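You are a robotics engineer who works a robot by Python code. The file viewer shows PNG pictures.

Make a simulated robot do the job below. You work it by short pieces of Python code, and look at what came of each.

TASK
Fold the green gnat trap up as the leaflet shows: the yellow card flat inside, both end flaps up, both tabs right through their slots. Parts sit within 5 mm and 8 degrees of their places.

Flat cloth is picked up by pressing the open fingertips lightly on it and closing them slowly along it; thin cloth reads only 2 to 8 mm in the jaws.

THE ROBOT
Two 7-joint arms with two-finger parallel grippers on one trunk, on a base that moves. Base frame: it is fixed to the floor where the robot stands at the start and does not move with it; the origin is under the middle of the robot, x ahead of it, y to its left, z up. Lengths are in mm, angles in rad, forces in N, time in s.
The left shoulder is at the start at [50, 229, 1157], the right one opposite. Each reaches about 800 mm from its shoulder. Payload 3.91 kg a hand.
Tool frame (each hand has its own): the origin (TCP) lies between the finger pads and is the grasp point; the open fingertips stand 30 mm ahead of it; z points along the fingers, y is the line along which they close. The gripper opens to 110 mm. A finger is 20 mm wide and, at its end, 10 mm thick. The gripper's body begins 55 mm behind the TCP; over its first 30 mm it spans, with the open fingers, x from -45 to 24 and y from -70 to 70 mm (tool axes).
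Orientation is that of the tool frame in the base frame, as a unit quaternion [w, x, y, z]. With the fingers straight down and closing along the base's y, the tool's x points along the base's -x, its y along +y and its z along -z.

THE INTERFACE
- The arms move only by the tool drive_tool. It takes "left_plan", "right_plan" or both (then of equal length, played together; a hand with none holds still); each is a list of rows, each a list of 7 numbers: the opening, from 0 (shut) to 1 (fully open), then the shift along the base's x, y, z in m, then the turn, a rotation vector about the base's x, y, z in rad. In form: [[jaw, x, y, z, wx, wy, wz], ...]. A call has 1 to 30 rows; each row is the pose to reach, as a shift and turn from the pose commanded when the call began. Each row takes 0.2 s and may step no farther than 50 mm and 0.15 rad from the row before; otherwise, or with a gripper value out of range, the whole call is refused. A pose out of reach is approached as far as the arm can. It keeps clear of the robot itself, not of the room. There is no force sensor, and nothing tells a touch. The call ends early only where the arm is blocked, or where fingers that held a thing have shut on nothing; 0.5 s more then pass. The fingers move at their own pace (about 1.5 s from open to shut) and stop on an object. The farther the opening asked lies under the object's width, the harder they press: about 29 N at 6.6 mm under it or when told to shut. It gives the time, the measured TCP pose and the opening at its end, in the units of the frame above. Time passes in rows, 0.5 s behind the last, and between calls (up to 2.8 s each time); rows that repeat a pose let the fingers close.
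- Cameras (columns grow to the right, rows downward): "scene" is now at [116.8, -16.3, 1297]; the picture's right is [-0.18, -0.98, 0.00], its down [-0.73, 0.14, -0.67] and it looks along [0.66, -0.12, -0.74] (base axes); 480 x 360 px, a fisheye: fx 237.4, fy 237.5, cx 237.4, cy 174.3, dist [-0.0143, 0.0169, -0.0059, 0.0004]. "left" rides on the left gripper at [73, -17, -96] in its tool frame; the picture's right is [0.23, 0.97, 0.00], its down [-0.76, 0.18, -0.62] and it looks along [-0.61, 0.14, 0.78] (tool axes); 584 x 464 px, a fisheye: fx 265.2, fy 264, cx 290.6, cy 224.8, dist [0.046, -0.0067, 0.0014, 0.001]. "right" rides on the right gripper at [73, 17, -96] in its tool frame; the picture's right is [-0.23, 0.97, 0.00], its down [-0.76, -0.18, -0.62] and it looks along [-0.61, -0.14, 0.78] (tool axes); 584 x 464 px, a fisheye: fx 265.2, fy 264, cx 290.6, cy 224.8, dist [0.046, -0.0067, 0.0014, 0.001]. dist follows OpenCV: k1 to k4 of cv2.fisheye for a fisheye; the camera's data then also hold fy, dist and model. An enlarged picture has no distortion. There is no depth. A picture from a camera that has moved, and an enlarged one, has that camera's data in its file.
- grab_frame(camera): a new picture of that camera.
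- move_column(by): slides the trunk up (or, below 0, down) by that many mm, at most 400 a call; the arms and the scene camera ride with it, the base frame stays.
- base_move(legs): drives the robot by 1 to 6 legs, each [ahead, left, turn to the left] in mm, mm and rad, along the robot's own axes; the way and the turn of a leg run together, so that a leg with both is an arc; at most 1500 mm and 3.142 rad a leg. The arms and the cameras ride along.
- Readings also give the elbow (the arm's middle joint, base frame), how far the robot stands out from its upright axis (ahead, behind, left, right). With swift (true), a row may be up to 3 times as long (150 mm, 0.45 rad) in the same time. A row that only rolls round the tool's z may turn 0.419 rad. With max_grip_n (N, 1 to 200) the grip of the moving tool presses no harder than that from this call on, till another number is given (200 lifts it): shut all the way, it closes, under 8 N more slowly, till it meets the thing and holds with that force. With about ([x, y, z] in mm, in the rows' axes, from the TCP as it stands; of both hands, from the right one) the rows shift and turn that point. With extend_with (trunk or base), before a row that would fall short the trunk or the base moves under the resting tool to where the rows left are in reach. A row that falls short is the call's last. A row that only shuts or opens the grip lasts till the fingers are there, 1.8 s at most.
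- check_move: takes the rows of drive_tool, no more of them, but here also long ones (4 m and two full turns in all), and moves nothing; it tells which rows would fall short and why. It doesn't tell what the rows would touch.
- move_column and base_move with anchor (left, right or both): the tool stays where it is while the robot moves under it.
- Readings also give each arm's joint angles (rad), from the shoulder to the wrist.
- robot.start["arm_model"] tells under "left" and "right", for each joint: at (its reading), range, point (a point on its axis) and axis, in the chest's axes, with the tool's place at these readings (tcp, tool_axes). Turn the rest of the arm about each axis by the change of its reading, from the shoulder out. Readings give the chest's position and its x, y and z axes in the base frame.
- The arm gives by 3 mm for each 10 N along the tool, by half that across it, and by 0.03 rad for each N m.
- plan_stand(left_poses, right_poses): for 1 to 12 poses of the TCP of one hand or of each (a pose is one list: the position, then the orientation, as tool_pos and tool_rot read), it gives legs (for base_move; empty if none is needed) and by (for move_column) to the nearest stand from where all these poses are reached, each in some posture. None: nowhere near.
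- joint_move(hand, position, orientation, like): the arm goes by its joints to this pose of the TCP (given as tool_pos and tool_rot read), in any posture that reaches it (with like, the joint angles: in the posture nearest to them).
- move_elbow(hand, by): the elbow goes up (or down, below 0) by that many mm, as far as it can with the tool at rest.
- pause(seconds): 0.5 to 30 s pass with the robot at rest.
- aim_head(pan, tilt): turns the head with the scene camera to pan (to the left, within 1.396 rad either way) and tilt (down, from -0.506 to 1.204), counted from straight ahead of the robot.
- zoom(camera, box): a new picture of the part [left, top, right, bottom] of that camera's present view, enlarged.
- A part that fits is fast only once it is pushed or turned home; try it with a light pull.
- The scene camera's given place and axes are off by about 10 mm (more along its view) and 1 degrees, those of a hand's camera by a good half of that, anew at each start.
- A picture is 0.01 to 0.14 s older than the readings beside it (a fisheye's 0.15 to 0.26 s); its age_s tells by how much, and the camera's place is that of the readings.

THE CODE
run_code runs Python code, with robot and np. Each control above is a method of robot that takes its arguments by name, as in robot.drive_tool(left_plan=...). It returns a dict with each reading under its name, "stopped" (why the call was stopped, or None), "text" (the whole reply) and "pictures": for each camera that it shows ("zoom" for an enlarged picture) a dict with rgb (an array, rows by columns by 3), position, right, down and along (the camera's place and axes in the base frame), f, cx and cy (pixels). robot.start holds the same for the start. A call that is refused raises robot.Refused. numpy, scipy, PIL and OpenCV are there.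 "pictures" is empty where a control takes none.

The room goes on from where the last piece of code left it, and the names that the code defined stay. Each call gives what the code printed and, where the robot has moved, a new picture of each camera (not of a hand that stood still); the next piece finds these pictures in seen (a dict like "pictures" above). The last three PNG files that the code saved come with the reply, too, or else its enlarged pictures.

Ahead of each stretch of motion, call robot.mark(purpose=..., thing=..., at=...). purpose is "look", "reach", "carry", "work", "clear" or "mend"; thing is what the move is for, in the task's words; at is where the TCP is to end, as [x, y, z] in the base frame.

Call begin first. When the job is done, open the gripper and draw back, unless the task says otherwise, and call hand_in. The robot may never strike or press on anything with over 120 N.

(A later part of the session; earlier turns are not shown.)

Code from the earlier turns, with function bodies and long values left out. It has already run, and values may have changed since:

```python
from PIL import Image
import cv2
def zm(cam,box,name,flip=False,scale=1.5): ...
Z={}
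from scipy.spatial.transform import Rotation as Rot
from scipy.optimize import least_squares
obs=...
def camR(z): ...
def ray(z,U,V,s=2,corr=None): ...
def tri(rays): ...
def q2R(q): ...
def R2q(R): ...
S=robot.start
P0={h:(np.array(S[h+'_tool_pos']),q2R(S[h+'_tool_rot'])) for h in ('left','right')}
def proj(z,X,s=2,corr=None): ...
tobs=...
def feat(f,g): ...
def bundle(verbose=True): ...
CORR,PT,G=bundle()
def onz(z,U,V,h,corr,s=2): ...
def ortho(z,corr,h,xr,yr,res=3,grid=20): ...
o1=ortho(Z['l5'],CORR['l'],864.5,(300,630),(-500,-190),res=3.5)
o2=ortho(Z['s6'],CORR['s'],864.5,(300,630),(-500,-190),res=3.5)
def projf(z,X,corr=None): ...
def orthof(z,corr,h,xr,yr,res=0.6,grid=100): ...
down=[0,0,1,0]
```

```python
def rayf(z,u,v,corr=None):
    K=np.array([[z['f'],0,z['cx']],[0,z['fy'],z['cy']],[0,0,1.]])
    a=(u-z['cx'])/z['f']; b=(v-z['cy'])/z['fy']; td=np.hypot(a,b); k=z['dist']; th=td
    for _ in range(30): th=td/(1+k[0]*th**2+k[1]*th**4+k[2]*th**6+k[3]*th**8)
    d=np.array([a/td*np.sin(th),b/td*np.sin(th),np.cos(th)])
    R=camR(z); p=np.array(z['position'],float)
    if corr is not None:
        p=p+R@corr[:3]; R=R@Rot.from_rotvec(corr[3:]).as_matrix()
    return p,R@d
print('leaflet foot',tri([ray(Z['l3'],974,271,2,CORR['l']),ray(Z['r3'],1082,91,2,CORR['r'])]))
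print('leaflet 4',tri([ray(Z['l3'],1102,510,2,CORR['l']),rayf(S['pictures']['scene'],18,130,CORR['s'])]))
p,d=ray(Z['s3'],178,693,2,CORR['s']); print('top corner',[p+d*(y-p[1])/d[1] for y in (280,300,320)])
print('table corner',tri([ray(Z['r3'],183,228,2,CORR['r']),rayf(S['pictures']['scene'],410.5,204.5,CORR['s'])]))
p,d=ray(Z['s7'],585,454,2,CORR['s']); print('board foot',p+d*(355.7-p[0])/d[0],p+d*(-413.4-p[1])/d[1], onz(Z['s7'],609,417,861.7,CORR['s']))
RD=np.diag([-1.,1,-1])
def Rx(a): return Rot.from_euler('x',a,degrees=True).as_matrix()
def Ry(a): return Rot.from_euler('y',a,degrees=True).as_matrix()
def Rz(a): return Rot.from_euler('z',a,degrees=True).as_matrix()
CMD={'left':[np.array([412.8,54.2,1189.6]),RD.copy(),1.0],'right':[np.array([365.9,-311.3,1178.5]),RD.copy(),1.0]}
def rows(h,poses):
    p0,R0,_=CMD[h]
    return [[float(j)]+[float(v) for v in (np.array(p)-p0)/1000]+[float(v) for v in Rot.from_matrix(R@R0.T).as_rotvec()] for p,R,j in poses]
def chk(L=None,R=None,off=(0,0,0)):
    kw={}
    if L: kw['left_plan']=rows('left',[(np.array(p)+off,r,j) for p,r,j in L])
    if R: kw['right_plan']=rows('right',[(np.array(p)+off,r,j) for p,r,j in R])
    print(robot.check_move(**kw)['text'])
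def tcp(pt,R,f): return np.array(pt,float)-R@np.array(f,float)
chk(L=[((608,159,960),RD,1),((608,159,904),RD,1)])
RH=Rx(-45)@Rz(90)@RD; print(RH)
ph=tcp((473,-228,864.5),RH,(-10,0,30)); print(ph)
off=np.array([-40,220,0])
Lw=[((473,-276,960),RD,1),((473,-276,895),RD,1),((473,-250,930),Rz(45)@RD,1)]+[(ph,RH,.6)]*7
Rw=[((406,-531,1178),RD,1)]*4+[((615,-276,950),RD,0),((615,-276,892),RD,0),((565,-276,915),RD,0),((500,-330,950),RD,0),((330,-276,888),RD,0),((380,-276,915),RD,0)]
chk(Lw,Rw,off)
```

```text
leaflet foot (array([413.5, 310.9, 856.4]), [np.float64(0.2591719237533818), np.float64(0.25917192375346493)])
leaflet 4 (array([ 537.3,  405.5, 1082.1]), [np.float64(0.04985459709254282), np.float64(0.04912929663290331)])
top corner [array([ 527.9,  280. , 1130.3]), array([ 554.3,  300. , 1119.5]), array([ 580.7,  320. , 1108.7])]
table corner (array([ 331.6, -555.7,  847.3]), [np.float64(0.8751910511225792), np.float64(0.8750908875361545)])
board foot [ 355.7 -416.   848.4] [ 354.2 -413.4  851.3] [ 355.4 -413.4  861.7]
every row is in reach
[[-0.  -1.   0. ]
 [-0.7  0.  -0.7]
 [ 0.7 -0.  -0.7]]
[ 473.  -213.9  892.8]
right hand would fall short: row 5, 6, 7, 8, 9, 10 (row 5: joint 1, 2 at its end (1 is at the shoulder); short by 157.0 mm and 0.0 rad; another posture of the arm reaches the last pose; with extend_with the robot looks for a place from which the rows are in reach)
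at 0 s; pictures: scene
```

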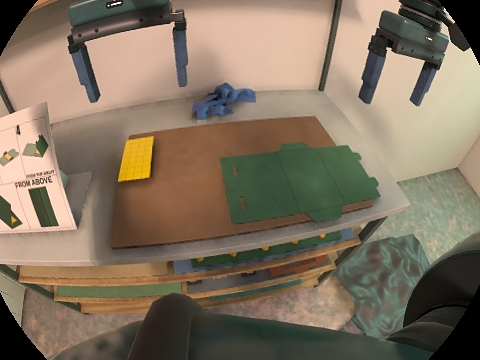

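```python
AM=S['arm_model']
def fk(h,q,pts=False):
    m=AM[h]; R=np.eye(3); t=np.zeros(3); P=[]
    for i in range(7):
        a=np.array(m['axis'][i]); a=a/np.linalg.norm(a); c=np.array(m['point'][i])
        P.append(R@c+t)
        Ri=Rot.from_rotvec(a*(q[i]-m['at'][i])).as_matrix()
        t=t+R@(c-Ri@c); R=R@Ri
    p=R@np.array(m['tcp'])+t; Rt=R@np.array(m['tool_axes']).T
    return (p,Rt,np.array(P)) if pts else (p,Rt)
def ik(h,p,R,chest,q0,ez=None):
    rg=np.array(AM[h]['range']); p=np.array(p)-chest
    def f(q):
        a,b,P=fk(h,q,True)
        r=list(a-p)+list(300*Rot.from_matrix(b@R.T).as_rotvec())+list(0.3*(q-q0))
        if ez is not None: r.append(0.05*(P[3][2]-ez))
        return r
    s=least_squares(f,np.clip(q0,rg[:,0]+.01,rg[:,1]-.01),bounds=(rg[:,0],rg[:,1]))
    a,b,P=fk(h,s.x,True)
    return s.x,np.linalg.norm(s.fun[:6]),P[3]+chest,P[5]+chest
ch=np.array([40,-220,1157.])
q=np.array([1.3,0.4,1.2,1.2,1.2,1.7,2.0])
for q0 in ([1.3,0.4,1.2,1.2,1.2,1.7,2.0],[1.3,0.4,1.2,1.2,-1.2,1.7,-2.0],[1.3,0.4,-1.2,1.2,-1.2,1.7,-2.0]):
  q=np.array(q0); print(q0)
  for p,R in [((615,-276,960),RD),((615,-276,892),RD),((330,-276,888),RD),((473,-470,885),Rx(20)@RD),((473,-290,960),Rx(40)@RD)]:
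    q,e,el,w=ik('right',p,R,ch,q,ez=-50); print(' ',p,q.round(2).tolist(),round(e,1),el,w)
```

```text
[1.3, 0.4, 1.2, 1.2, 1.2, 1.7, 2.0]
  (615, -276, 960) [1.85, -0.4, 2.57, 0.7, 0.8, 1.35, 3.0] 69.3 [ 373.3 -337.9 1219.5] [ 664.9 -332.7 1146.2]
  (615, -276, 892) [1.72, -0.4, 2.57, 0.69, 0.81, 1.22, 3.0] 64.9 [ 379.  -337.9 1182.2] [ 659.6 -330.5 1074.2]
  (330, -276, 888) [2.16, -0.4, 2.57, 2.44, 1.68, 1.06, 1.34] 214.3 [ 340.6 -337.9 1303.2] [ 307.3 -526.9 1071.7]
  (473, -470, 885) [1.99, -0.4, 2.45, 1.83, 1.44, 1.15, 1.92] 0.5 [ 361.1 -339.6 1262. ] [ 473.3 -535.4 1063.2]
  (473, -290, 960) [2.07, -0.4, 2.57, 1.69, 1.5, 1.52, 2.1] 83.8 [ 351.7 -337.9 1282.2] [ 517.2 -494.2 1085.7]
[1.3, 0.4, 1.2, 1.2, -1.2, 1.7, -2.0]
  (615, -276, 960) [1.39, 0.15, -1.22, 1.01, -1.9, 1.74, -2.34] 0.0 [ 395.3 -476.7 1106.5] [ 615. -276. 1150.]
  (615, -276, 892) [1.4, 0.16, -1.52, 0.97, -1.72, 1.5, -2.33] 0.0 [ 395.  -479.6 1106.8] [ 615. -276. 1082.]
  (330, -276, 888) [1.4, 0.47, -1.71, 2.22, -1.82, 1.49, -1.37] 0.0 [ 370.6 -572.6 1107. ] [ 330. -276. 1078.]
  (473, -470, 885) [1.23, 1.11, -1.44, 1.83, -1.49, 1.21, -2.48] 0.0 [ 238.  -717.5 1107.1] [ 473.  -535.  1063.5]
  (473, -290, 960) [1.33, 0.83, -1.44, 1.9, -1.35, 0.98, -2.2] 0.0 [ 308.6 -664.  1107. ] [ 473.  -412.1 1105.5]
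[1.3, 0.4, -1.2, 1.2, -1.2, 1.7, -2.0]
  (615, -276, 960) [1.39, 0.15, -1.23, 1.01, -1.89, 1.73, -2.34] 0.0 [ 395.3 -476.9 1107.2] [ 615. -276. 1150.]
  (615, -276, 892) [1.4, 0.16, -1.52, 0.97, -1.72, 1.5, -2.33] 0.0 [ 395.  -479.6 1106.8] [ 615. -276. 1082.]
  (330, -276, 888) [1.4, 0.47, -1.71, 2.22, -1.82, 1.49, -1.37] 0.0 [ 370.6 -572.6 1107. ] [ 330. -276. 1078.]
  (473, -470, 885) [1.23, 1.11, -1.44, 1.83, -1.49, 1.21, -2.48] 0.0 [ 238.  -717.5 1107.1] [ 473.  -535.  1063.5]
  (473, -290, 960) [1.33, 0.83, -1.44, 1.9, -1.35, 0.98, -2.2] 0.0 [ 308.6 -664.  1107. ] [ 473.  -412.1 1105.5]
at 0 s; pictures: none, as the robot has not moved
```

```python
from scipy.interpolate import PchipInterpolator
from scipy.spatial.transform import Slerp
LOG=[]
def ease(n,a=0.3):
    t=(np.arange(200)+.5)/200; v=np.minimum(1,np.minimum(t,1-t)/a); v=np.sin(v*np.pi/2); s=np.r_[0,np.cumsum(v)]/v.sum()
    return np.interp(np.arange(1,n+1)/n,np.arange(201)/200,s)
def path(h,wps,n,a=0.3,start=None):
    W=[tuple(CMD[h]) if start is None else start]+list(wps)
    P=np.array([w[0] for w in W],float); Rs=Rot.from_matrix([w[1] for w in W]); J=np.array([w[2] for w in W],float)
    d=np.maximum(np.maximum(np.linalg.norm(np.diff(P,axis=0),axis=1),(Rs[1:]*Rs[:-1].inv()).magnitude()*300),1e-3)
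    u=np.r_[0,np.cumsum(d)]/d.sum(); u[-1]=1; s=np.clip(ease(n,a),0,1)
    pp=PchipInterpolator(u,P)(s); rr=Slerp(u,Rs)(s).as_matrix(); jj=np.interp(s,u,J)
    return list(zip(pp,rr,jj))
def report(r):
    for h in ('left','right'):
        p=np.array(r[h+'_tool_pos']); R=q2R(r[h+'_tool_rot'])
        print(h,'cmd',CMD[h][0],'read-cmd',p-CMD[h][0],'rot',np.degrees(Rot.from_matrix(R@CMD[h][1].T).as_rotvec()),'w',r[h+'_gripper_width'],'q',r[h+'_joint angles'],'elbow',r[h+'_elbow'])
    print('stopped:',r['stopped'],'t',r['clock'],'chest',r['chest position'],r['robot x, y, heading'])
def go(L=None,R=None,**kw):
    global last
    if L: kw['left_plan']=rows('left',L)
    if R: kw['right_plan']=rows('right',R)
    r=robot.drive_tool(**kw); last=r
    for h,pl in (('left',L),('right',R)):
        if pl:
            CMD[h]=[np.array(pl[-1][0],float),np.array(pl[-1][1]),float(pl[-1][2])]
    report(r); LOG.append((r,{h:list(CMD[h]) for h in CMD}))
    if r['stopped'] or 'short' in r['text']: print(r['text'])
    return r
RC=Rz(0.39)@RD
robot.mark(purpose='reach',thing='yellow card',at=[607.7,158.7,904.5])
r=go(L=path('left',[((590,150,1010),RC,1),((607.7,158.7,940),RC,1)],12))
print(r['text']); print({k:v['position'] for k,v in r['pictures'].items()})
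```

```text
left cmd [607.7 158.7 940. ] read-cmd [ 0.4 -0.9  1.3] rot [-0.1  0.5  0.2] w 110.0 q [1.599, 0.319, -1.738, 0.92, -1.45, 1.463, -2.541] elbow [351.0, 307.1, 1162.3]
right cmd [ 365.9 -311.3 1178.5] read-cmd [ 0.9 -0.1  0.1] rot [0. 0. 0.] w 109.7 q [-0.185, 2.267, 0.511, 1.892, -0.845, 1.569, -2.573] elbow [106.3, -461.6, 1353.3]
stopped: None t 2.8 chest [0.0, 0.4, 1156.0] [-1.1, -3.0, -0.0]
clock: 2.8
left_tool_pos: [608.1, 157.8, 941.3]
left_tool_rot: [-0.004, -0.005, 1.0, -0.001]
left_gripper_width: 110.0
left_joint angles: [1.599, 0.319, -1.738, 0.92, -1.45, 1.463, -2.541]
left_elbow: [351.0, 307.1, 1162.3]
right_tool_pos: [366.8, -311.4, 1178.6]
right_tool_rot: [0.0, 0.0, 1.0, 0.0]
right_gripper_width: 109.7
right_joint angles: [-0.185, 2.267, 0.511, 1.892, -0.845, 1.569, -2.573]
right_elbow: [106.3, -461.6, 1353.3]
left joints allow a turn about the tool's z of: [0.349, -5.585]
trunk travel left (down, up): [-377.0, 126.0]
robot x, y, heading: [-1.1, -3.0, -0.0]
stands out: [657.0, 295.0, 375.0, 535.0]
chest position: [0.0, 0.4, 1156.0]
chest axes: [[1.0, 0.0, 0.0], [0.0, 1.0, 0.0], [0.0, 0.0, 1.0]]
head pan, tilt: [-0.185, 0.836]
{}
at 3 s; pictures: scene, left
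```

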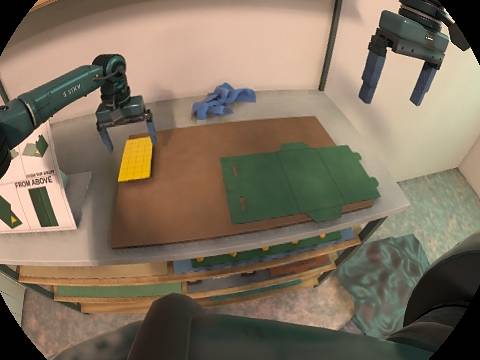

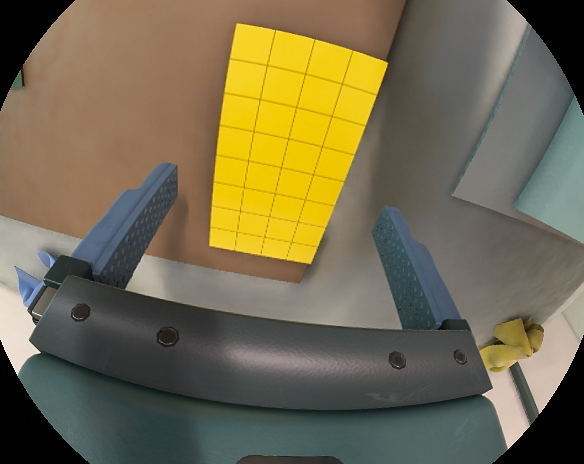

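```python
Z['l6']=zm('left',[160,10,420,290],'a.png',scale=2)
Z['s8']=zm('scene',[90,100,175,185],'b.png',scale=2)
Z['r4']=zm('right',[470,125,584,239],'c.png',scale=2)
z=Z['l6']; print(z['position'],camR(z).round(4).tolist())
for zz,(p,R) in ((Z['l1'],P0['left']),(z,(np.array(last['left_tool_pos']),q2R(last['left_tool_rot'])))):
    print(R.T@(zz['position']-p),(R.T@camR(zz)).round(4).tolist())
print(Z['s8']['position'],Z['r4']['position'])
```

```text
[ 537.3  140.1 1036.5] [[-0.236, 0.7624, 0.6025], [0.9717, 0.1861, 0.145], [-0.0016, 0.6197, -0.7848]]
[ 74.2 -19.  -93.3] [[0.227, -0.7592, -0.61], [0.974, 0.1776, 0.1414], [0.0011, -0.6262, 0.7797]]
[ 71.7 -17.2 -94.6] [[0.2263, -0.7592, -0.6102], [0.974, 0.1772, 0.1405], [0.0015, -0.6261, 0.7797]]
[ 116.9  -16.3 1296.8] [ 292.1 -294.2 1273.9]
at 3 s; pictures: a.png, b.png, c.png
```

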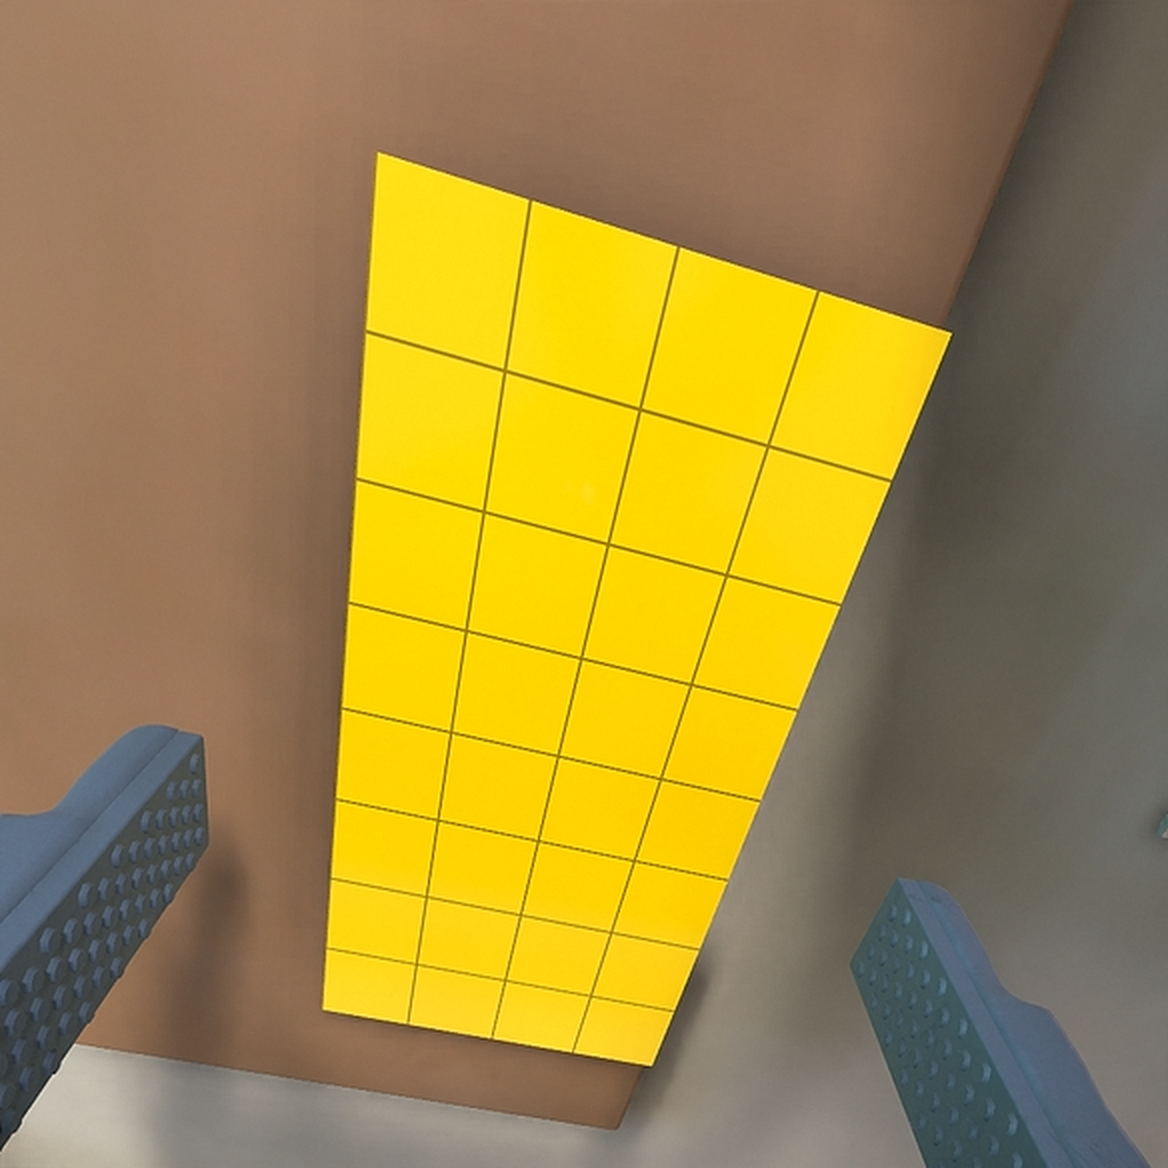

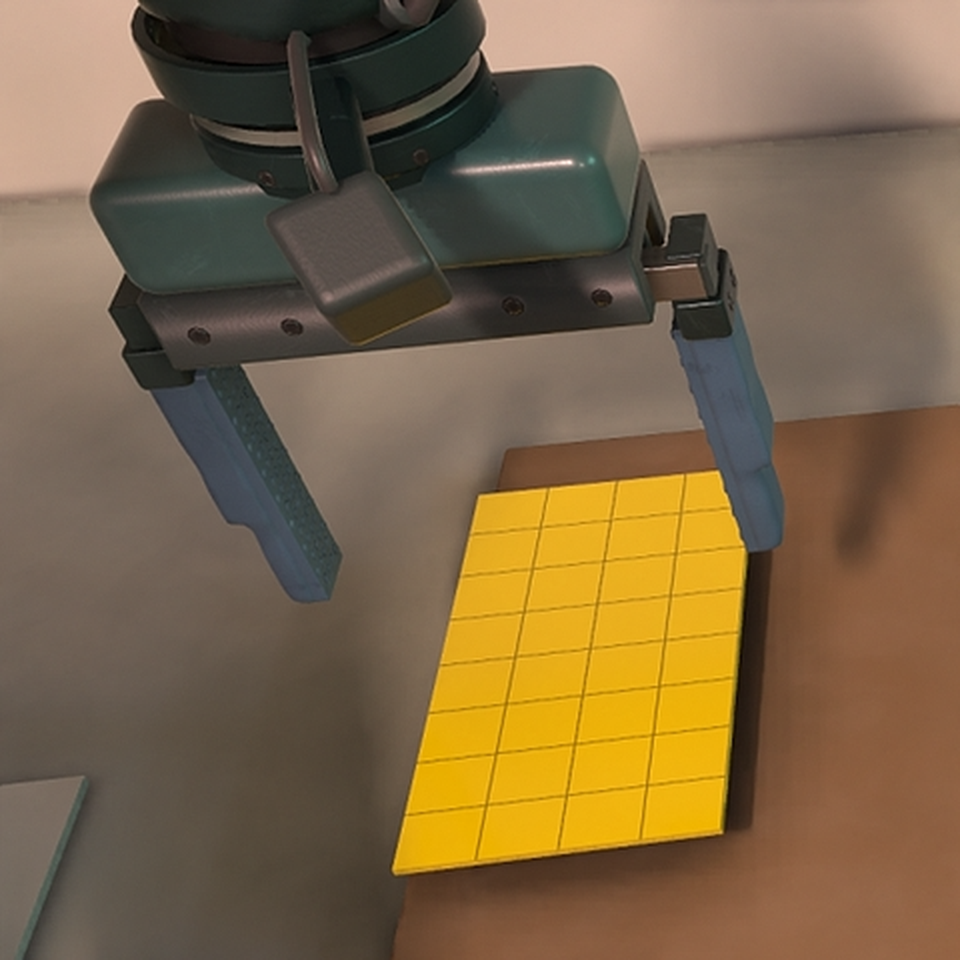

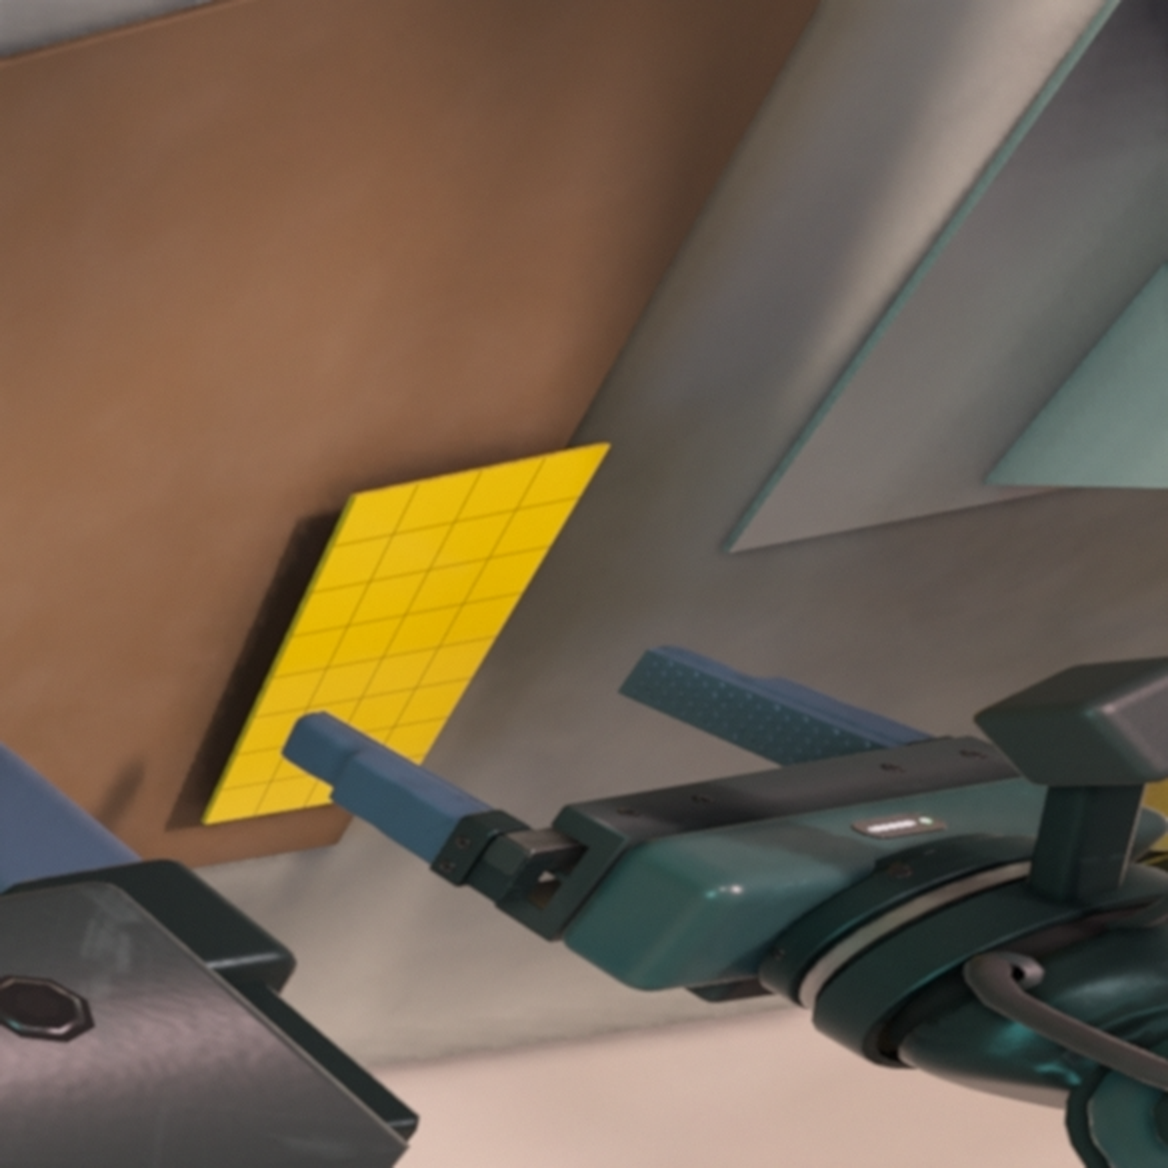

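```python
def mount(h):
    sg=-1 if h=='left' else 1; az=np.radians(13.12)*sg; s,c=0.6247,0.7809
    rad=np.array([np.cos(az),np.sin(az),0]); al=-s*rad+[0,0,c]; dn=-c*rad-[0,0,s]; rt=np.cross(dn,al)
    return 75*rad+[0,0,-96],np.array([rt,dn,al]).T
def toolpose(h,z):
    t,M=mount(h); R=Rot.from_matrix(camR(z)@M.T).as_matrix(); return np.array(z['position'])-R@t,R
def showpose(h,z):
    p,R=toolpose(h,z); print(h,'cam-derived',p,'minus cmd',p-CMD[h][0],np.degrees(Rot.from_matrix(R@CMD[h][1].T).as_rotvec()).round(2).tolist()); return p,R
PL0=toolpose('left',Z['l1']); PR0=showpose('right',Z['r1']); PL1=showpose('left',Z['l6']); print(PL0[0])
tobs=[((PL0 if t[0] is P0['left'] else PR0 if t[0] is P0['right'] else t[0]),)+t[1:] for t in tobs]
tobs+=[(PL1,('tip',1,1,110),'s8',(329,598)),(PL1,('tip',-1,1,110),'s8',(343,557)),(PL1,('tip',1,-1,110),'s8',(748,551)),
(PL1,('sc',0,1),'s8',(199,336)),(PL1,('sc',1,1),'s8',(292,327)),(PL1,('sc',1,-1),'s8',(513,306)),(PL1,('sc',0,-1),'s8',(602,298)),
(PL1,('tip',1,1,110),'r4',(646,653)),(PL1,('tip',-1,1,110),'r4',(619,691)),(PL1,('led',),'r4',(925,820))]
for n,uv in dict(cNR=(378,153),cNL=(951,334),cFR=(324,1009),cFL=(652,1066),BFL=(620,1130)).items(): obs[n]['l6']=uv
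CORR,PT,G=bundle()
```

```text
right cam-derived [ 365.  -311.3 1177.8] minus cmd [-0.9  0.  -0.7] [0.03, 0.06, -0.01]
left cam-derived [609.6 157.5 940. ] minus cmd [ 1.9 -1.2  0. ] [-0.17, 0.33, 0.14]
[ 412.2   53.1 1188.5]
rms 0.5403129291221371 max 2.7063494040343508
[ 2.  -7.2 14.9] [-0.12, 0.95, -0.49]
[ 5.4 -5.7  7.5] [0.62, -0.16, 0.08]
[-4.8  5.7 -2.6] [0.2, 0.07, 0.12]
[  9.5   0.8  30.   23.4  45.9  25.2 -63.8  24.6   6.6 -87.6]
SFL [574.6 -67.2 861.3] [1.  0.6 1. ]
SNL [375.1 -65.3 861.2] [0.5 0.4 0.9]
TFR [ 569.9 -456.5  861.3] [1.1 0.9 0.9]
TNR [ 370.7 -454.4  861.2] [0.8 0.8 0.9]
hole [474.7 -79.3 861.2] [0.6 0.4 0.9]
NF_L [ 343.1 -243.9  861.4] [0.6 0.6 0.9]
NF_R [ 341.8 -309.9  861.5] [0.7 0.7 1. ]
NF_L0 [ 371.8 -226.6  861.3] [0.7 0.5 0.9]
NF_R0 [ 371.  -327.9  861.3] [0.7 0.7 0.9]
FF_L [ 603.1 -245.5  861.3] [1.3 0.7 0.9]
FF_R [ 601.9 -313.1  861.1] [1.2 0.8 1. ]
FF_L0 [ 573.8 -229.5  861.2] [1.  0.6 0.9]
FF_R0 [ 572.8 -330.2  861.1] [1.1 0.7 1. ]
sN1 [442.2 -94.6 861.4] [0.7 0.5 0.9]
sN2 [ 442.  -101.3  861.4] [0.7 0.5 0.9]
sN3 [ 406.7 -101.   861.3] [0.6 0.5 0.9]
sN4 [407.1 -94.  861.2] [0.6 0.5 0.9]
sF1 [542.3 -95.5 861.3] [1.3 0.8 1. ]
sF2 [ 542.1 -102.8  861.3] [1.2 0.7 1. ]
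sF3 [ 506.8 -102.1  861.2] [0.8 0.5 0.9]
sF4 [506.8 -95.  861.2] [0.8 0.6 0.9]
BNR [ 354.2 -418.9  855.9] [0.9 1.3 1.4]
BFR [ 735.2 -420.5  855.5] [2.1 1.8 1.4]
BFL [736.  202.9 855.1] [1.3 0.7 1.2]
cFL [689.5 199.3 872. ] [0.8 0.5 0.9]
cFR [689.1 114.1 872.2] [0.7 0.3 0.8]
cNR [528.5 113.8 871.8] [0.4 0.2 0.8]
cNL [528.5 199.  872. ] [0.4 0.4 0.8]
BNL [355.7 201.8 855.3] [0.7 1.2 1.3]
at 3 s; pictures: none, as the robot has not moved
```

```python
from scipy.sparse import lil_matrix
POSE={}; IMP={}
def avgpose(ps):
    return np.mean([p for p,R in ps],0),Rot.from_matrix([R for p,R in ps]).mean().as_matrix()
POSE['L0']=avgpose([PL0,P0['left']]); POSE['R0']=avgpose([PR0,P0['right']])
POSE['L1']=avgpose([PL1,(np.array(last['left_tool_pos']),q2R(last['left_tool_rot']))])
POSE['S0']=(np.array(Z['s1']['position']),camR(Z['s1']))
for k in Z: IMP[k]={'s':'S0','l':'L0','r':'R0'}[k[0]]
IMP['l6']='L1'
TOB=[(('L0' if t[0] is PL0 else 'R0' if t[0] is PR0 else 'L1'),)+t[1:] for t in tobs]
MNT={'l':mount('left'),'r':mount('right'),'s':(np.zeros(3),np.eye(3))}
def rod(v): return cv2.Rodrigues(np.asarray(v,float))[0]
def bundle2(sp=1.0,sr=0.002,sf=1e-5,show=None,resid=False,thick=3):
    names=list(obs); pn=list(POSE)
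    X0=np.array([PT[n] if n in PT else tri([ray(Z[k],*uv,2,CORR[k[0]]) for k,uv in obs[n].items()])[0] for n in names])
    x0=np.r_[CORR['s'],CORR['l'],CORR['r'],G,np.zeros(3),np.zeros(6*len(pn)),X0.ravel()]
    ci={'s':0,'l':1,'r':2}; o=31+6*len(pn)
    grp=np.array(['c' if n[0]=='c' else 'B' if n[0]=='B' else 'x' if n[0]=='x' else 'g' for n in names])
    def unpack(x):
        C=x[:18].reshape(3,6); D=x[31:o].reshape(-1,6)
        PP={n:(POSE[n][0]+d[:3],rod(d[3:])@POSE[n][1]) for n,d in zip(pn,D)}; CA={}
        for n in pn:
            c=n[0].lower(); t,M=MNT[c]; p,R=PP[n]; cc=C[ci[c]]
            CA[n]=(p+R@(t+M@cc[:3]),R@M@rod(cc[3:]),1+x[28+ci[c]])
        return C,D,PP,CA
    lab=[]
    def res(x):
        C,D,PP,CA=unpack(x); g=x[18:28]; X=x[o:].reshape(-1,3); r=[]; lab.clear()
        def pr(k,Y):
            p,R,fs=CA[IMP[k]]; z=Z[k]; c=(Y-p)@R
            return np.array([(c[0]/c[2]*z['f']*fs+z['cx']+.5)*2-.5,(c[1]/c[2]*z['f']*fs+z['cy']+.5)*2-.5])
        for i,n in enumerate(names):
            for k,uv in obs[n].items():
                r+=list((pr(k,X[i])-uv)/(3 if n[0]=='B' else 1.2)); lab.append((n,k))
        for n,f,k,uv in TOB:
            p,R=PP[n]; r+=list((pr(k,p+R@feat(f,g))-uv)/(2.5 if f[0]=='tip' else 1.2)); lab.append((n,f,k))
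        for Gp in 'cBg':
            zz=X[grp==Gp,2]; r+=list((zz-zz.mean())/0.3)
        r.append((X[grp=='g',2].mean()-X[grp=='B',2].mean()-thick)/0.7)
        r+=list(C[0]/[8,8,12,.015,.015,.015])+list(C[1]/[4,4,6,.008,.008,.008])+list(C[2]/[4,4,6,.008,.008,.008])
        r+=[(g[0]-9.5)/1,g[1]/1,(g[2]-30)/0.2]+list(x[28:31]/sf)
        for n,d in zip(pn,D): r+=list(d/([sp]*3+[sr]*3))
        return np.array(r)
    sol=least_squares(res,x0,loss='soft_l1',x_scale='jac',max_nfev=40)
    x=sol.x; C,D,PP,CA=unpack(x); sd=np.sqrt(np.diag(np.linalg.inv(sol.jac.T@sol.jac)))
    print('cost',round(sol.cost,1),'rms',np.sqrt((sol.fun**2).mean()).round(2),'fs',x[28:31].round(4).tolist(),'g',x[18:28])
    for c in C: print(c[:3],np.degrees(c[3:]).round(2).tolist())
    for n,d in zip(pn,D): print(n,d[:3],np.degrees(d[3:]).round(2).tolist(),PP[n][0])
    P=dict(zip(names,x[o:].reshape(-1,3)))
    for n,s in zip(names,sd[o:].reshape(-1,3)):
        if show is None or n in show: print(n,P[n],s)
    if resid:
        for l,e in zip(lab,sol.fun[:2*len(lab)].reshape(-1,2)):
            if np.hypot(*e)>1.8: print(l,e)
    return {'s':C[0],'l':C[1],'r':C[2]},P,x[18:28],PP,CA
sh=['cFL','cFR','cNR','cNL','hole','TNR','BFL']
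out=bundle2(show=sh,resid=True)
out2=bundle2(sf=0.01,show=sh,resid=True)
out3=bundle2(sp=3,sr=0.005,show=sh,resid=True)
```

```text
cost 36.2 rms 0.51 fs [-0.0, 0.0, 0.0] g [  9.6   1.1  30.   23.8  46.   25.2 -64.2  25.1   6.6 -88.1]
[ 1.4 -6.3 14. ] [0.07, 0.91, -0.46]
[ 5.6 -5.8  6.9] [0.57, -0.26, -0.05]
[-5.2  5.8 -3.2] [0.22, 0.28, 0.15]
L0 [ 0.3  0.3 -1. ] [0.04, 0.06, -0.02] [ 413.    54.4 1188.8]
R0 [-0.4 -0.5 -0.2] [0.02, 0.01, -0.0] [ 365.6 -311.9 1178. ]
L1 [-0.1  0.2  1.9] [0.04, -0.03, 0.03] [608.8 157.9 942.6]
S0 [ 0.1 -0.   0. ] [-0.01, 0.0, -0.0] [ 116.9  -16.3 1297. ]
TNR [ 370.9 -453.5  862.6] [1.2 1.6 1.3]
hole [474.8 -78.4 862.6] [0.9 0.8 1.3]
BFL [733.6 202.6 859.3] [1.7 1.2 1.5]
cFL [688.2 199.6 875.2] [1.2 1.  1.4]
cFR [688.1 114.5 875.3] [1.2 0.9 1.4]
cNR [527.4 113.9 874.9] [0.8 0.8 1.4]
cNL [527.3 199.  875.1] [0.9 0.9 1.4]
('NF_L', 's1') [-2.8  0.1]
cost 35.6 rms 0.5 fs [0.0003, 0.0017, 0.0011] g [  9.5   1.   30.   23.8  46.   25.2 -64.1  25.1   6.6 -88.1]
[ 1.4 -6.3 14. ] [0.07, 0.91, -0.46]
[ 5.6 -5.8  6.8] [0.55, -0.26, -0.05]
[-5.2  5.7 -3.3] [0.2, 0.3, 0.15]
L0 [ 0.1  0.3 -0.9] [0.04, 0.04, -0.02] [ 412.8   54.4 1188.9]
R0 [-0.3 -0.5 -0.2] [0.02, 0.02, -0.0] [ 365.6 -311.8 1178. ]
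L1 [0.1 0.2 1.9] [0.03, -0.03, 0.03] [608.9 157.9 942.5]
S0 [ 0.1 -0.   0. ] [-0.01, 0.0, -0.0] [ 116.9  -16.3 1297. ]
TNR [ 371.2 -453.4  862.4] [1.3 1.7 1.3]
hole [475.1 -78.4 862.4] [1.  0.8 1.3]
BFL [733.8 202.6 859.1] [1.8 1.2 1.5]
cFL [688.3 199.5 875.1] [1.3 1.  1.4]
cFR [688.3 114.5 875.1] [1.3 0.9 1.4]
cNR [527.6 113.9 874.8] [0.9 0.8 1.4]
cNL [527.5 198.9 875. ] [1.  0.9 1.4]
('NF_L', 's1') [-3.   0.1]
cost 33.7 rms 0.49 fs [-0.0, 0.0, 0.0] g [  9.6   1.1  30.   23.9  46.   25.2 -64.2  25.2   6.6 -88.2]
[ 1.3 -5.3 13.3] [0.07, 0.82, -0.38]
[ 5.6 -5.9  6.8] [0.52, -0.3, -0.05]
[-5.2  5.6 -3.3] [0.16, 0.3, 0.16]
L0 [ 0.2  0.4 -1.1] [0.1, 0.12, -0.02] [ 412.9   54.5 1188.7]
R0 [-0.7 -0.5 -0.6] [0.07, 0.06, -0.02] [ 365.2 -311.9 1177.6]
L1 [-0.3  0.4  2. ] [0.11, -0.02, 0.05] [608.6 158.1 942.7]
S0 [ 0.8 -0.3  0. ] [-0.08, 0.01, -0.02] [ 117.6  -16.6 1297. ]
TNR [ 370.5 -453.   862.3] [2.4 3.5 2.6]
hole [474.6 -78.1 862.3] [1.9 1.8 2.6]
BFL [733.7 203.  859.1] [3.  2.7 2.7]
cFL [687.9 199.8 875.4] [2.6 2.5 2.6]
cFR [687.8 114.7 875.4] [2.6 2.2 2.6]
cNR [527.1 114.2 875.1] [2.  2.1 2.6]
cNL [527.  199.2 875.3] [2.  2.4 2.6]
('NF_L', 's1') [-2.8  0.1]
at 3 s; pictures: none, as the robot has not moved
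```

```python
CORR,PT,G,PP,CA=out
robot.mark(purpose='reach',thing='yellow card',at=[606.7,157.5,898.3])
r=go(L=path('left',[((606.7,157.5,898.3),RC,0.9)],6))
def curpose(h,z,r=None):
    r=r or last
    return avgpose([toolpose(h,z),(np.array(r[h+'_tool_pos']),q2R(r[h+'_tool_rot']))])
Z['l7']=zm('left',[140,30,440,310],'a.png',scale=2); showpose('left',Z['l7'])
Z['s9']=zm('scene',[100,125,165,190],'b.png',scale=2)
POSE['L2']=curpose('left',Z['l7']); IMP['l7']='L2'; IMP['s9']='S0'
```

```text
left cmd [606.7 157.5 898.3] read-cmd [ 0.8 -0.5 -0.1] rot [-0.1  0.3  0.1] w 98.9 q [1.527, 0.311, -1.754, 0.904, -1.478, 1.393, -2.543] elbow [350.2, 305.0, 1139.2]
right cmd [ 365.9 -311.3 1178.5] read-cmd [ 0.8 -0.1  0.1] rot [0. 0. 0.] w 109.7 q [-0.185, 2.267, 0.511, 1.892, -0.845, 1.569, -2.573] elbow [106.3, -461.6, 1353.3]
stopped: None t 4.4 chest [0.0, 0.4, 1156.0] [-1.1, -3.0, -0.0]
left cam-derived [606.3 157.8 897.5] minus cmd [-0.4  0.3 -0.8] [-0.1, 0.3, 0.02]
at 4 s; pictures: scene, left, a.png, b.png
```

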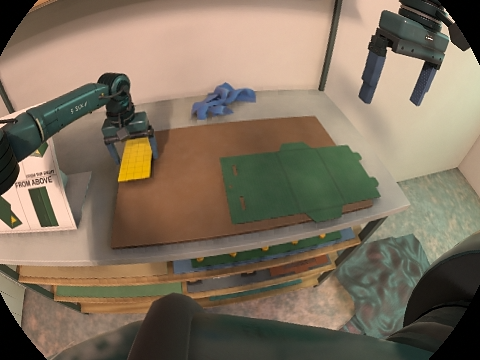

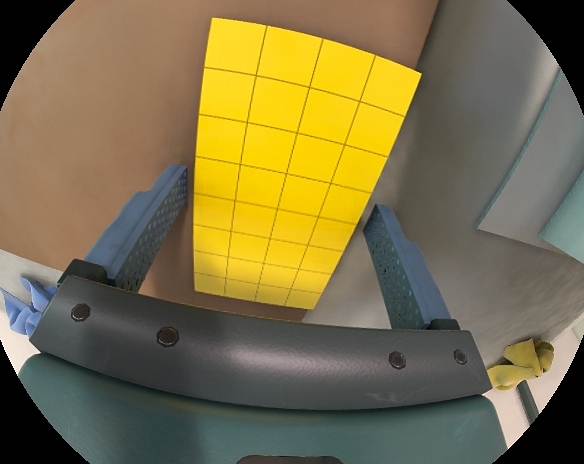

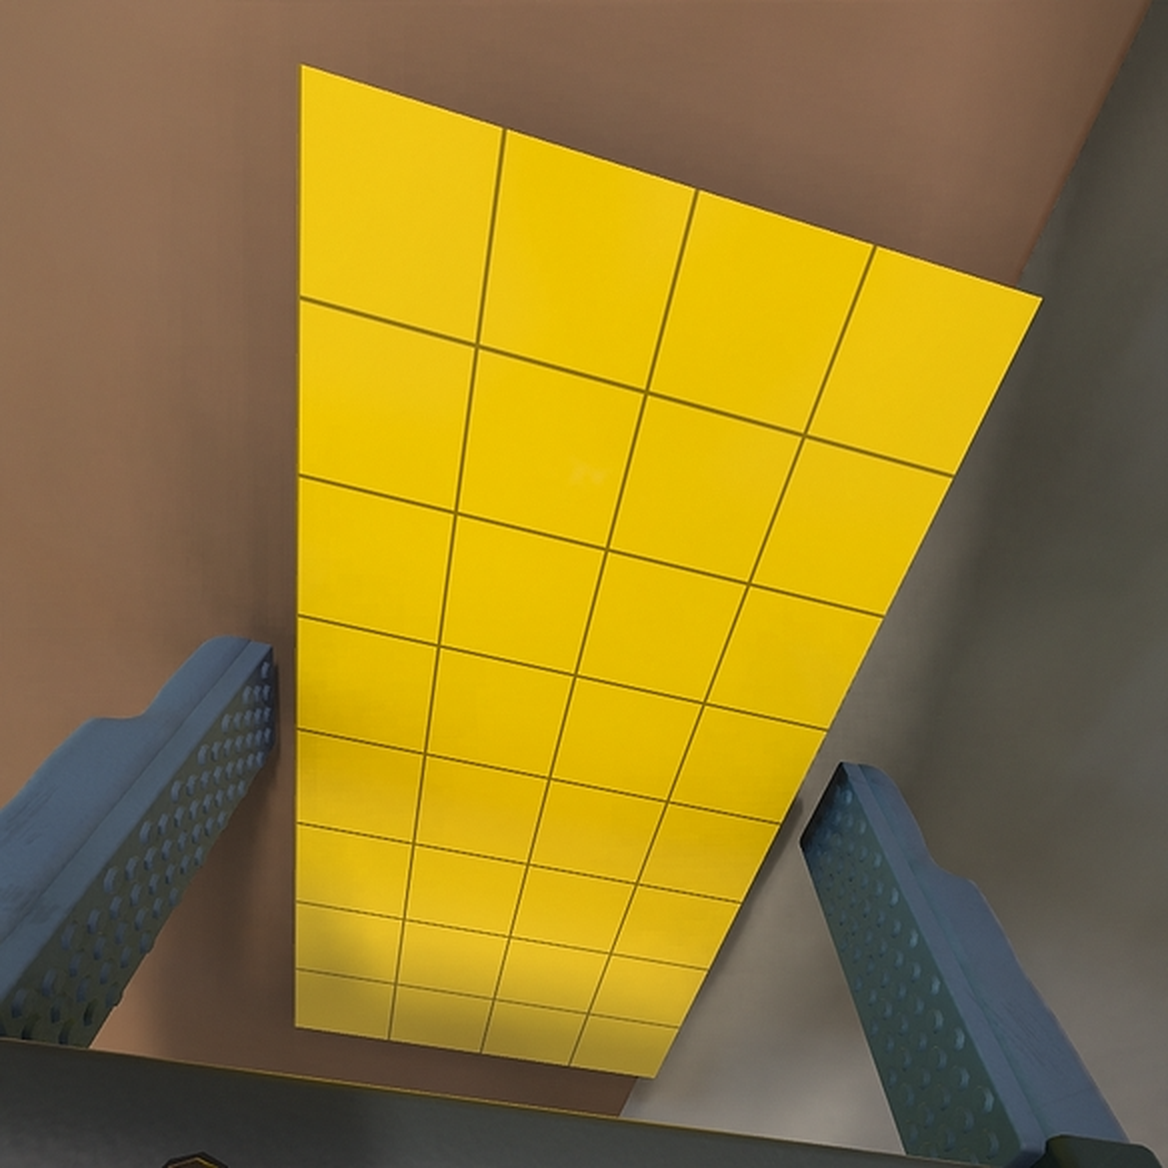

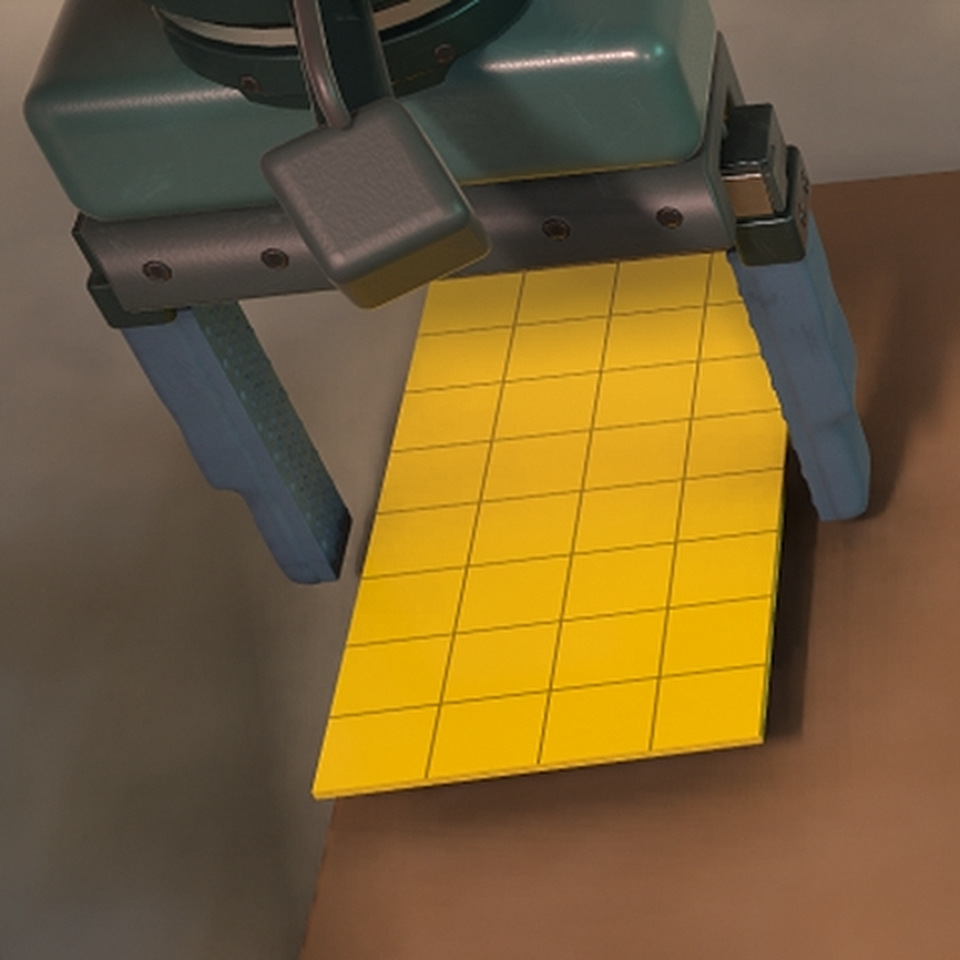

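```python
for n,uv in dict(cNR=(303,65),cNL=(1042,298),cFR=(296,1026),cFL=(654,1078)).items(): obs[n]['l7']=uv
obs['NF_L']['s1']=(489,616)
TOB+=[('L2',('sc',0,1),'s9',(157,271)),('L2',('sc',1,1),'s9',(275,259)),('L2',('sc',1,-1),'s9',(556,229)),('L2',('sc',0,-1),'s9',(669,217)),
('L2',('tip',1,1,99),'s9',(336,579)),('L2',('tip',-1,1,99),'s9',(353,521)),('L2',('tip',1,-1,99),'s9',(820,520)),
('L2',('tip',1,1,99),'l7',(843,764)),('L2',('tip',-1,1,99),'l7',(799,845)),('L2',('tip',1,-1,99),'l7',(272,646)),('L2',('tip',-1,-1,99),'l7',(274,745))]
CORR,PT,G,PP,CA=bundle2(show=sh,resid=True)
p,R=PP['L2']
for n in sh[:4]: print(n,R.T@(PT[n]-p))
```

```text
cost 39.5 rms 0.5 fs [-0.0, 0.0, 0.0] g [  9.6   1.   30.   23.7  45.9  25.2 -64.   25.    6.6 -87.9]
[ 1.3 -6.4 14.2] [0.07, 0.92, -0.46]
[ 5.5 -5.8  7.1] [0.61, -0.25, -0.07]
[-5.1  5.8 -3. ] [0.23, 0.28, 0.15]
L0 [ 0.3  0.2 -1. ] [0.05, 0.03, -0.05] [ 413.    54.3 1188.8]
R0 [-0.4 -0.4 -0.1] [0.03, 0.0, -0.0] [ 365.5 -311.7 1178.1]
L1 [-0.5 -0.2  2.3] [0.04, -0.06, 0.01] [608.4 157.5 943. ]
S0 [ 0.1 -0.   0. ] [-0.01, 0.0, -0.0] [ 116.9  -16.3 1297. ]
L2 [ 0.5  0.4 -0.1] [-0.02, 0.06, 0.06] [607.4 157.8 897.7]
TNR [ 370.8 -453.1  863.1] [1.1 1.4 1. ]
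hole [474.6 -78.5 863. ] [0.8 0.7 0.9]
BFL [732.9 202.1 859.7] [1.5 1.  1.1]
cFL [687.5 199.  875.8] [1.  0.8 1. ]
cFR [687.4 114.1 875.8] [1.  0.7 0.9]
cNR [527.1 113.5 875.5] [0.7 0.6 0.9]
cNL [526.9 198.5 875.7] [0.7 0.7 0.9]
cFL [-80.6  40.5  21.3]
cFR [-79.8 -44.3  21.4]
cNR [ 80.5 -43.5  22.9]
cNL [80.  41.5 22.5]
at 4 s; pictures: none, as the robot has not moved
```

```python
last=robot.pause(seconds=0.5); report(last)
z=zm('left',[140,30,440,310],None); showpose('left',z)
def yellow_quad(z):
    im=z['rgb'].astype(float); s=(im[...,0]+im[...,1])/2-im[...,2]
    return s
def refine_edges(z,quad,score,s=2,w=6,fr=(0.08,0.92)):
    from scipy.ndimage import map_coordinates
    q=(np.array(quad,float)+.5)/s-.5; L=[]
    for i in range(len(q)):
        a,b=q[i],q[(i+1)%len(q)]; d=(b-a)/np.linalg.norm(b-a); n=np.array([-d[1],d[0]]); pts=[]
        for t in np.linspace(*fr,40):
            o=np.arange(-w,w,0.1); P=a+(b-a)*t+o[:,None]*n
            v=map_coordinates(score,[P[:,1],P[:,0]],order=1); g=np.abs(np.gradient(cv2.GaussianBlur(v[None],(0,0),7)[0])); pts.append(P[g.argmax()])
        vx,vy,x0,y0=cv2.fitLine(np.float32(pts),cv2.DIST_HUBER,0.3,0.01,0.01).ravel(); L.append(np.cross([x0,y0,1],[x0+vx,y0+vy,1]))
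    out=[]
    for i in range(len(q)):
        c=np.cross(L[i-1],L[i]); out.append((c[:2]/c[2]+.5)*s-.5)
    return np.array(out)
q=[(303,65),(1042,298),(654,1078),(296,1026)]
print(refine_edges(Z['l7'],q,yellow_quad(Z['l7']))); qn=refine_edges(z,q,yellow_quad(z)); print(qn)
```

```text
left cmd [606.7 157.5 898.3] read-cmd [ 0.8 -0.3 -0.1] rot [-0.1  0.3  0.1] w 98.9 q [1.527, 0.312, -1.754, 0.906, -1.478, 1.393, -2.543] elbow [350.2, 305.0, 1139.2]
right cmd [ 365.9 -311.3 1178.5] read-cmd [ 0.9 -0.1  0.1] rot [0. 0. 0.] w 109.7 q [-0.185, 2.267, 0.511, 1.892, -0.845, 1.569, -2.573] elbow [106.3, -461.6, 1353.3]
stopped: None t 4.9 chest [0.0, 0.4, 1156.0] [-1.1, -3.0, -0.0]
left cam-derived [606.3 158.  897.5] minus cmd [-0.4  0.5 -0.8] [-0.11, 0.3, 0.04]
[[ 299.7   63.5]
 [1042.   297.9]
 [ 654.1 1077.8]
 [ 294.3 1026. ]]
[[ 298.1   66.1]
 [1045.1  302.2]
 [ 653.9 1081.7]
 [ 293.3 1029.9]]
at 5 s; pictures: scene, 044_zoom.png
```

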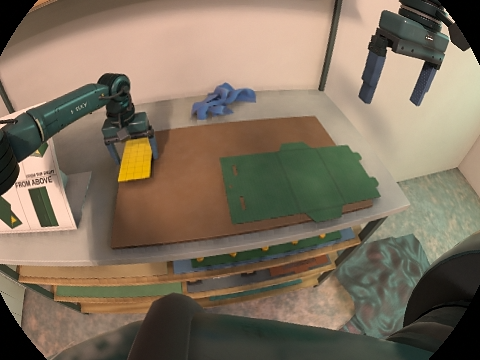

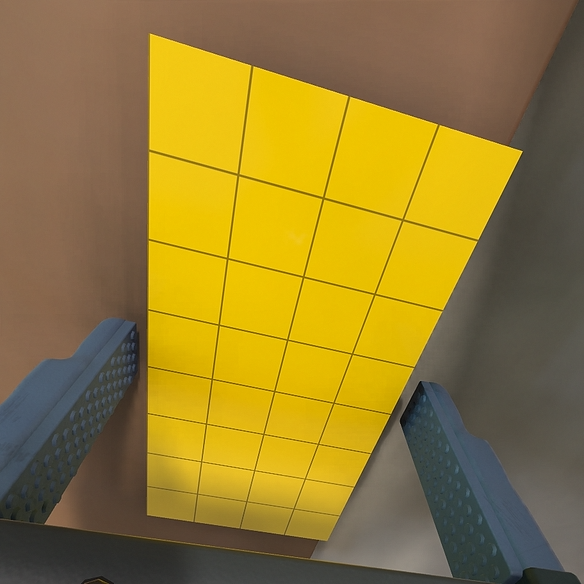

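```python
Z['l8']=z; POSE['L3']=curpose('left',z); IMP['l8']='L3'
for n,uv in dict(cNR=(301.4,67.6),cNL=(1045,302.2),cFR=(295,1030),cFL=(654,1081.8)).items(): obs[n]['l8']=uv
POSE['L2']=(POSE['L2'][0]+[0,-0.1,0.7],POSE['L2'][1]); POSE['L1']=(POSE['L1'][0]+[-0.7,-0.3,3.5],POSE['L1'][1])
CORR,PT,G,PP,CA=bundle2(show=sh)
pg=np.array([606.7,156.3,902.8])
robot.mark(purpose='reach',thing='yellow card',at=pg.tolist())
r=go(L=[(pg-[0,-.5,2],RC,0.88),(pg,RC,0.85),(pg,RC,0.0)],max_grip_n=10)
if 78<r['left_gripper_width']<88:
    robot.mark(purpose='carry',thing='yellow card',at=[473,-278,894])
    r=go(L=path('left',[(pg+[-4,-8,35],RC,0),((560,80,975),RC,0),((433,-58,975),Rz(-0.6)@RD,0)],14))
```

```text
cost 37.7 rms 0.47 fs [-0.0, 0.0, 0.0] g [  9.6   0.9  30.   23.7  45.9  25.2 -63.8  25.    6.6 -87.8]
[ 1.3 -6.7 14.3] [0.1, 0.91, -0.44]
[ 5.5 -5.9  7.3] [0.58, -0.24, -0.08]
[-5.2  5.7 -2.8] [0.21, 0.3, 0.16]
L0 [ 0.3  0.1 -0.4] [0.05, 0.03, -0.07] [ 413.    54.2 1189.4]
R0 [-0.4 -0.   0.3] [0.04, 0.01, -0.0] [ 365.5 -311.4 1178.5]
L1 [-0.1 -0.1 -0.1] [0.05, -0.07, -0.0] [608.1 157.2 944. ]
S0 [ 0.1 -0.   0. ] [-0.01, 0.0, -0.0] [ 116.9  -16.3 1297. ]
L2 [0.2 0.3 0.3] [-0.01, 0.07, 0.05] [607.1 157.6 898.8]
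L3 [-0.1 -0.2 -0. ] [0.01, -0.0, 0.06] [606.8 157.4 897.8]
TNR [ 370.9 -452.3  864. ] [1.1 1.2 0.8]
hole [474.6 -78.3 863.9] [0.7 0.6 0.8]
BFL [732.7 201.9 860.7] [1.4 0.9 1. ]
cFL [687.1 198.7 876.9] [0.9 0.7 0.7]
cFR [687.  113.9 877. ] [0.8 0.6 0.7]
cNR [526.9 113.4 876.6] [0.6 0.5 0.7]
cNL [526.8 198.2 876.8] [0.6 0.6 0.7]
left cmd [606.7 156.3 902.8] read-cmd [0.7 1.5 0.1] rot [-0.   0.3  0.2] w 84.4 q [1.536, 0.312, -1.752, 0.911, -1.477, 1.401, -2.538] elbow [349.9, 307.6, 1142.1]
right cmd [ 365.9 -311.3 1178.5] read-cmd [ 0.9 -0.1  0.1] rot [0. 0. 0.] w 109.7 q [-0.185, 2.267, 0.511, 1.892, -0.845, 1.569, -2.573] elbow [106.3, -461.6, 1353.3]
stopped: None t 6.8 chest [0.0, 0.4, 1156.0] [-1.1, -3.0, -0.0]
left cmd [433. -58. 975.] read-cmd [ 1.4  1.8 -0.2] rot [-0.3 -0.1  0.4] w 84.4 q [1.695, 0.079, -1.696, 1.477, -1.436, 1.463, -1.763] elbow [359.7, 231.9, 1193.2]
right cmd [ 365.9 -311.3 1178.5] read-cmd [ 0.9 -0.1  0. ] rot [0. 0. 0.] w 109.7 q [-0.187, 2.265, 0.51, 1.895, -0.846, 1.566, -2.571] elbow [104.7, -462.0, 1359.1]
stopped: None t 10.1 chest [-0.1, -0.2, 1158.1] [-1.1, -3.0, -0.0]
at 10 s; pictures: scene, left
```

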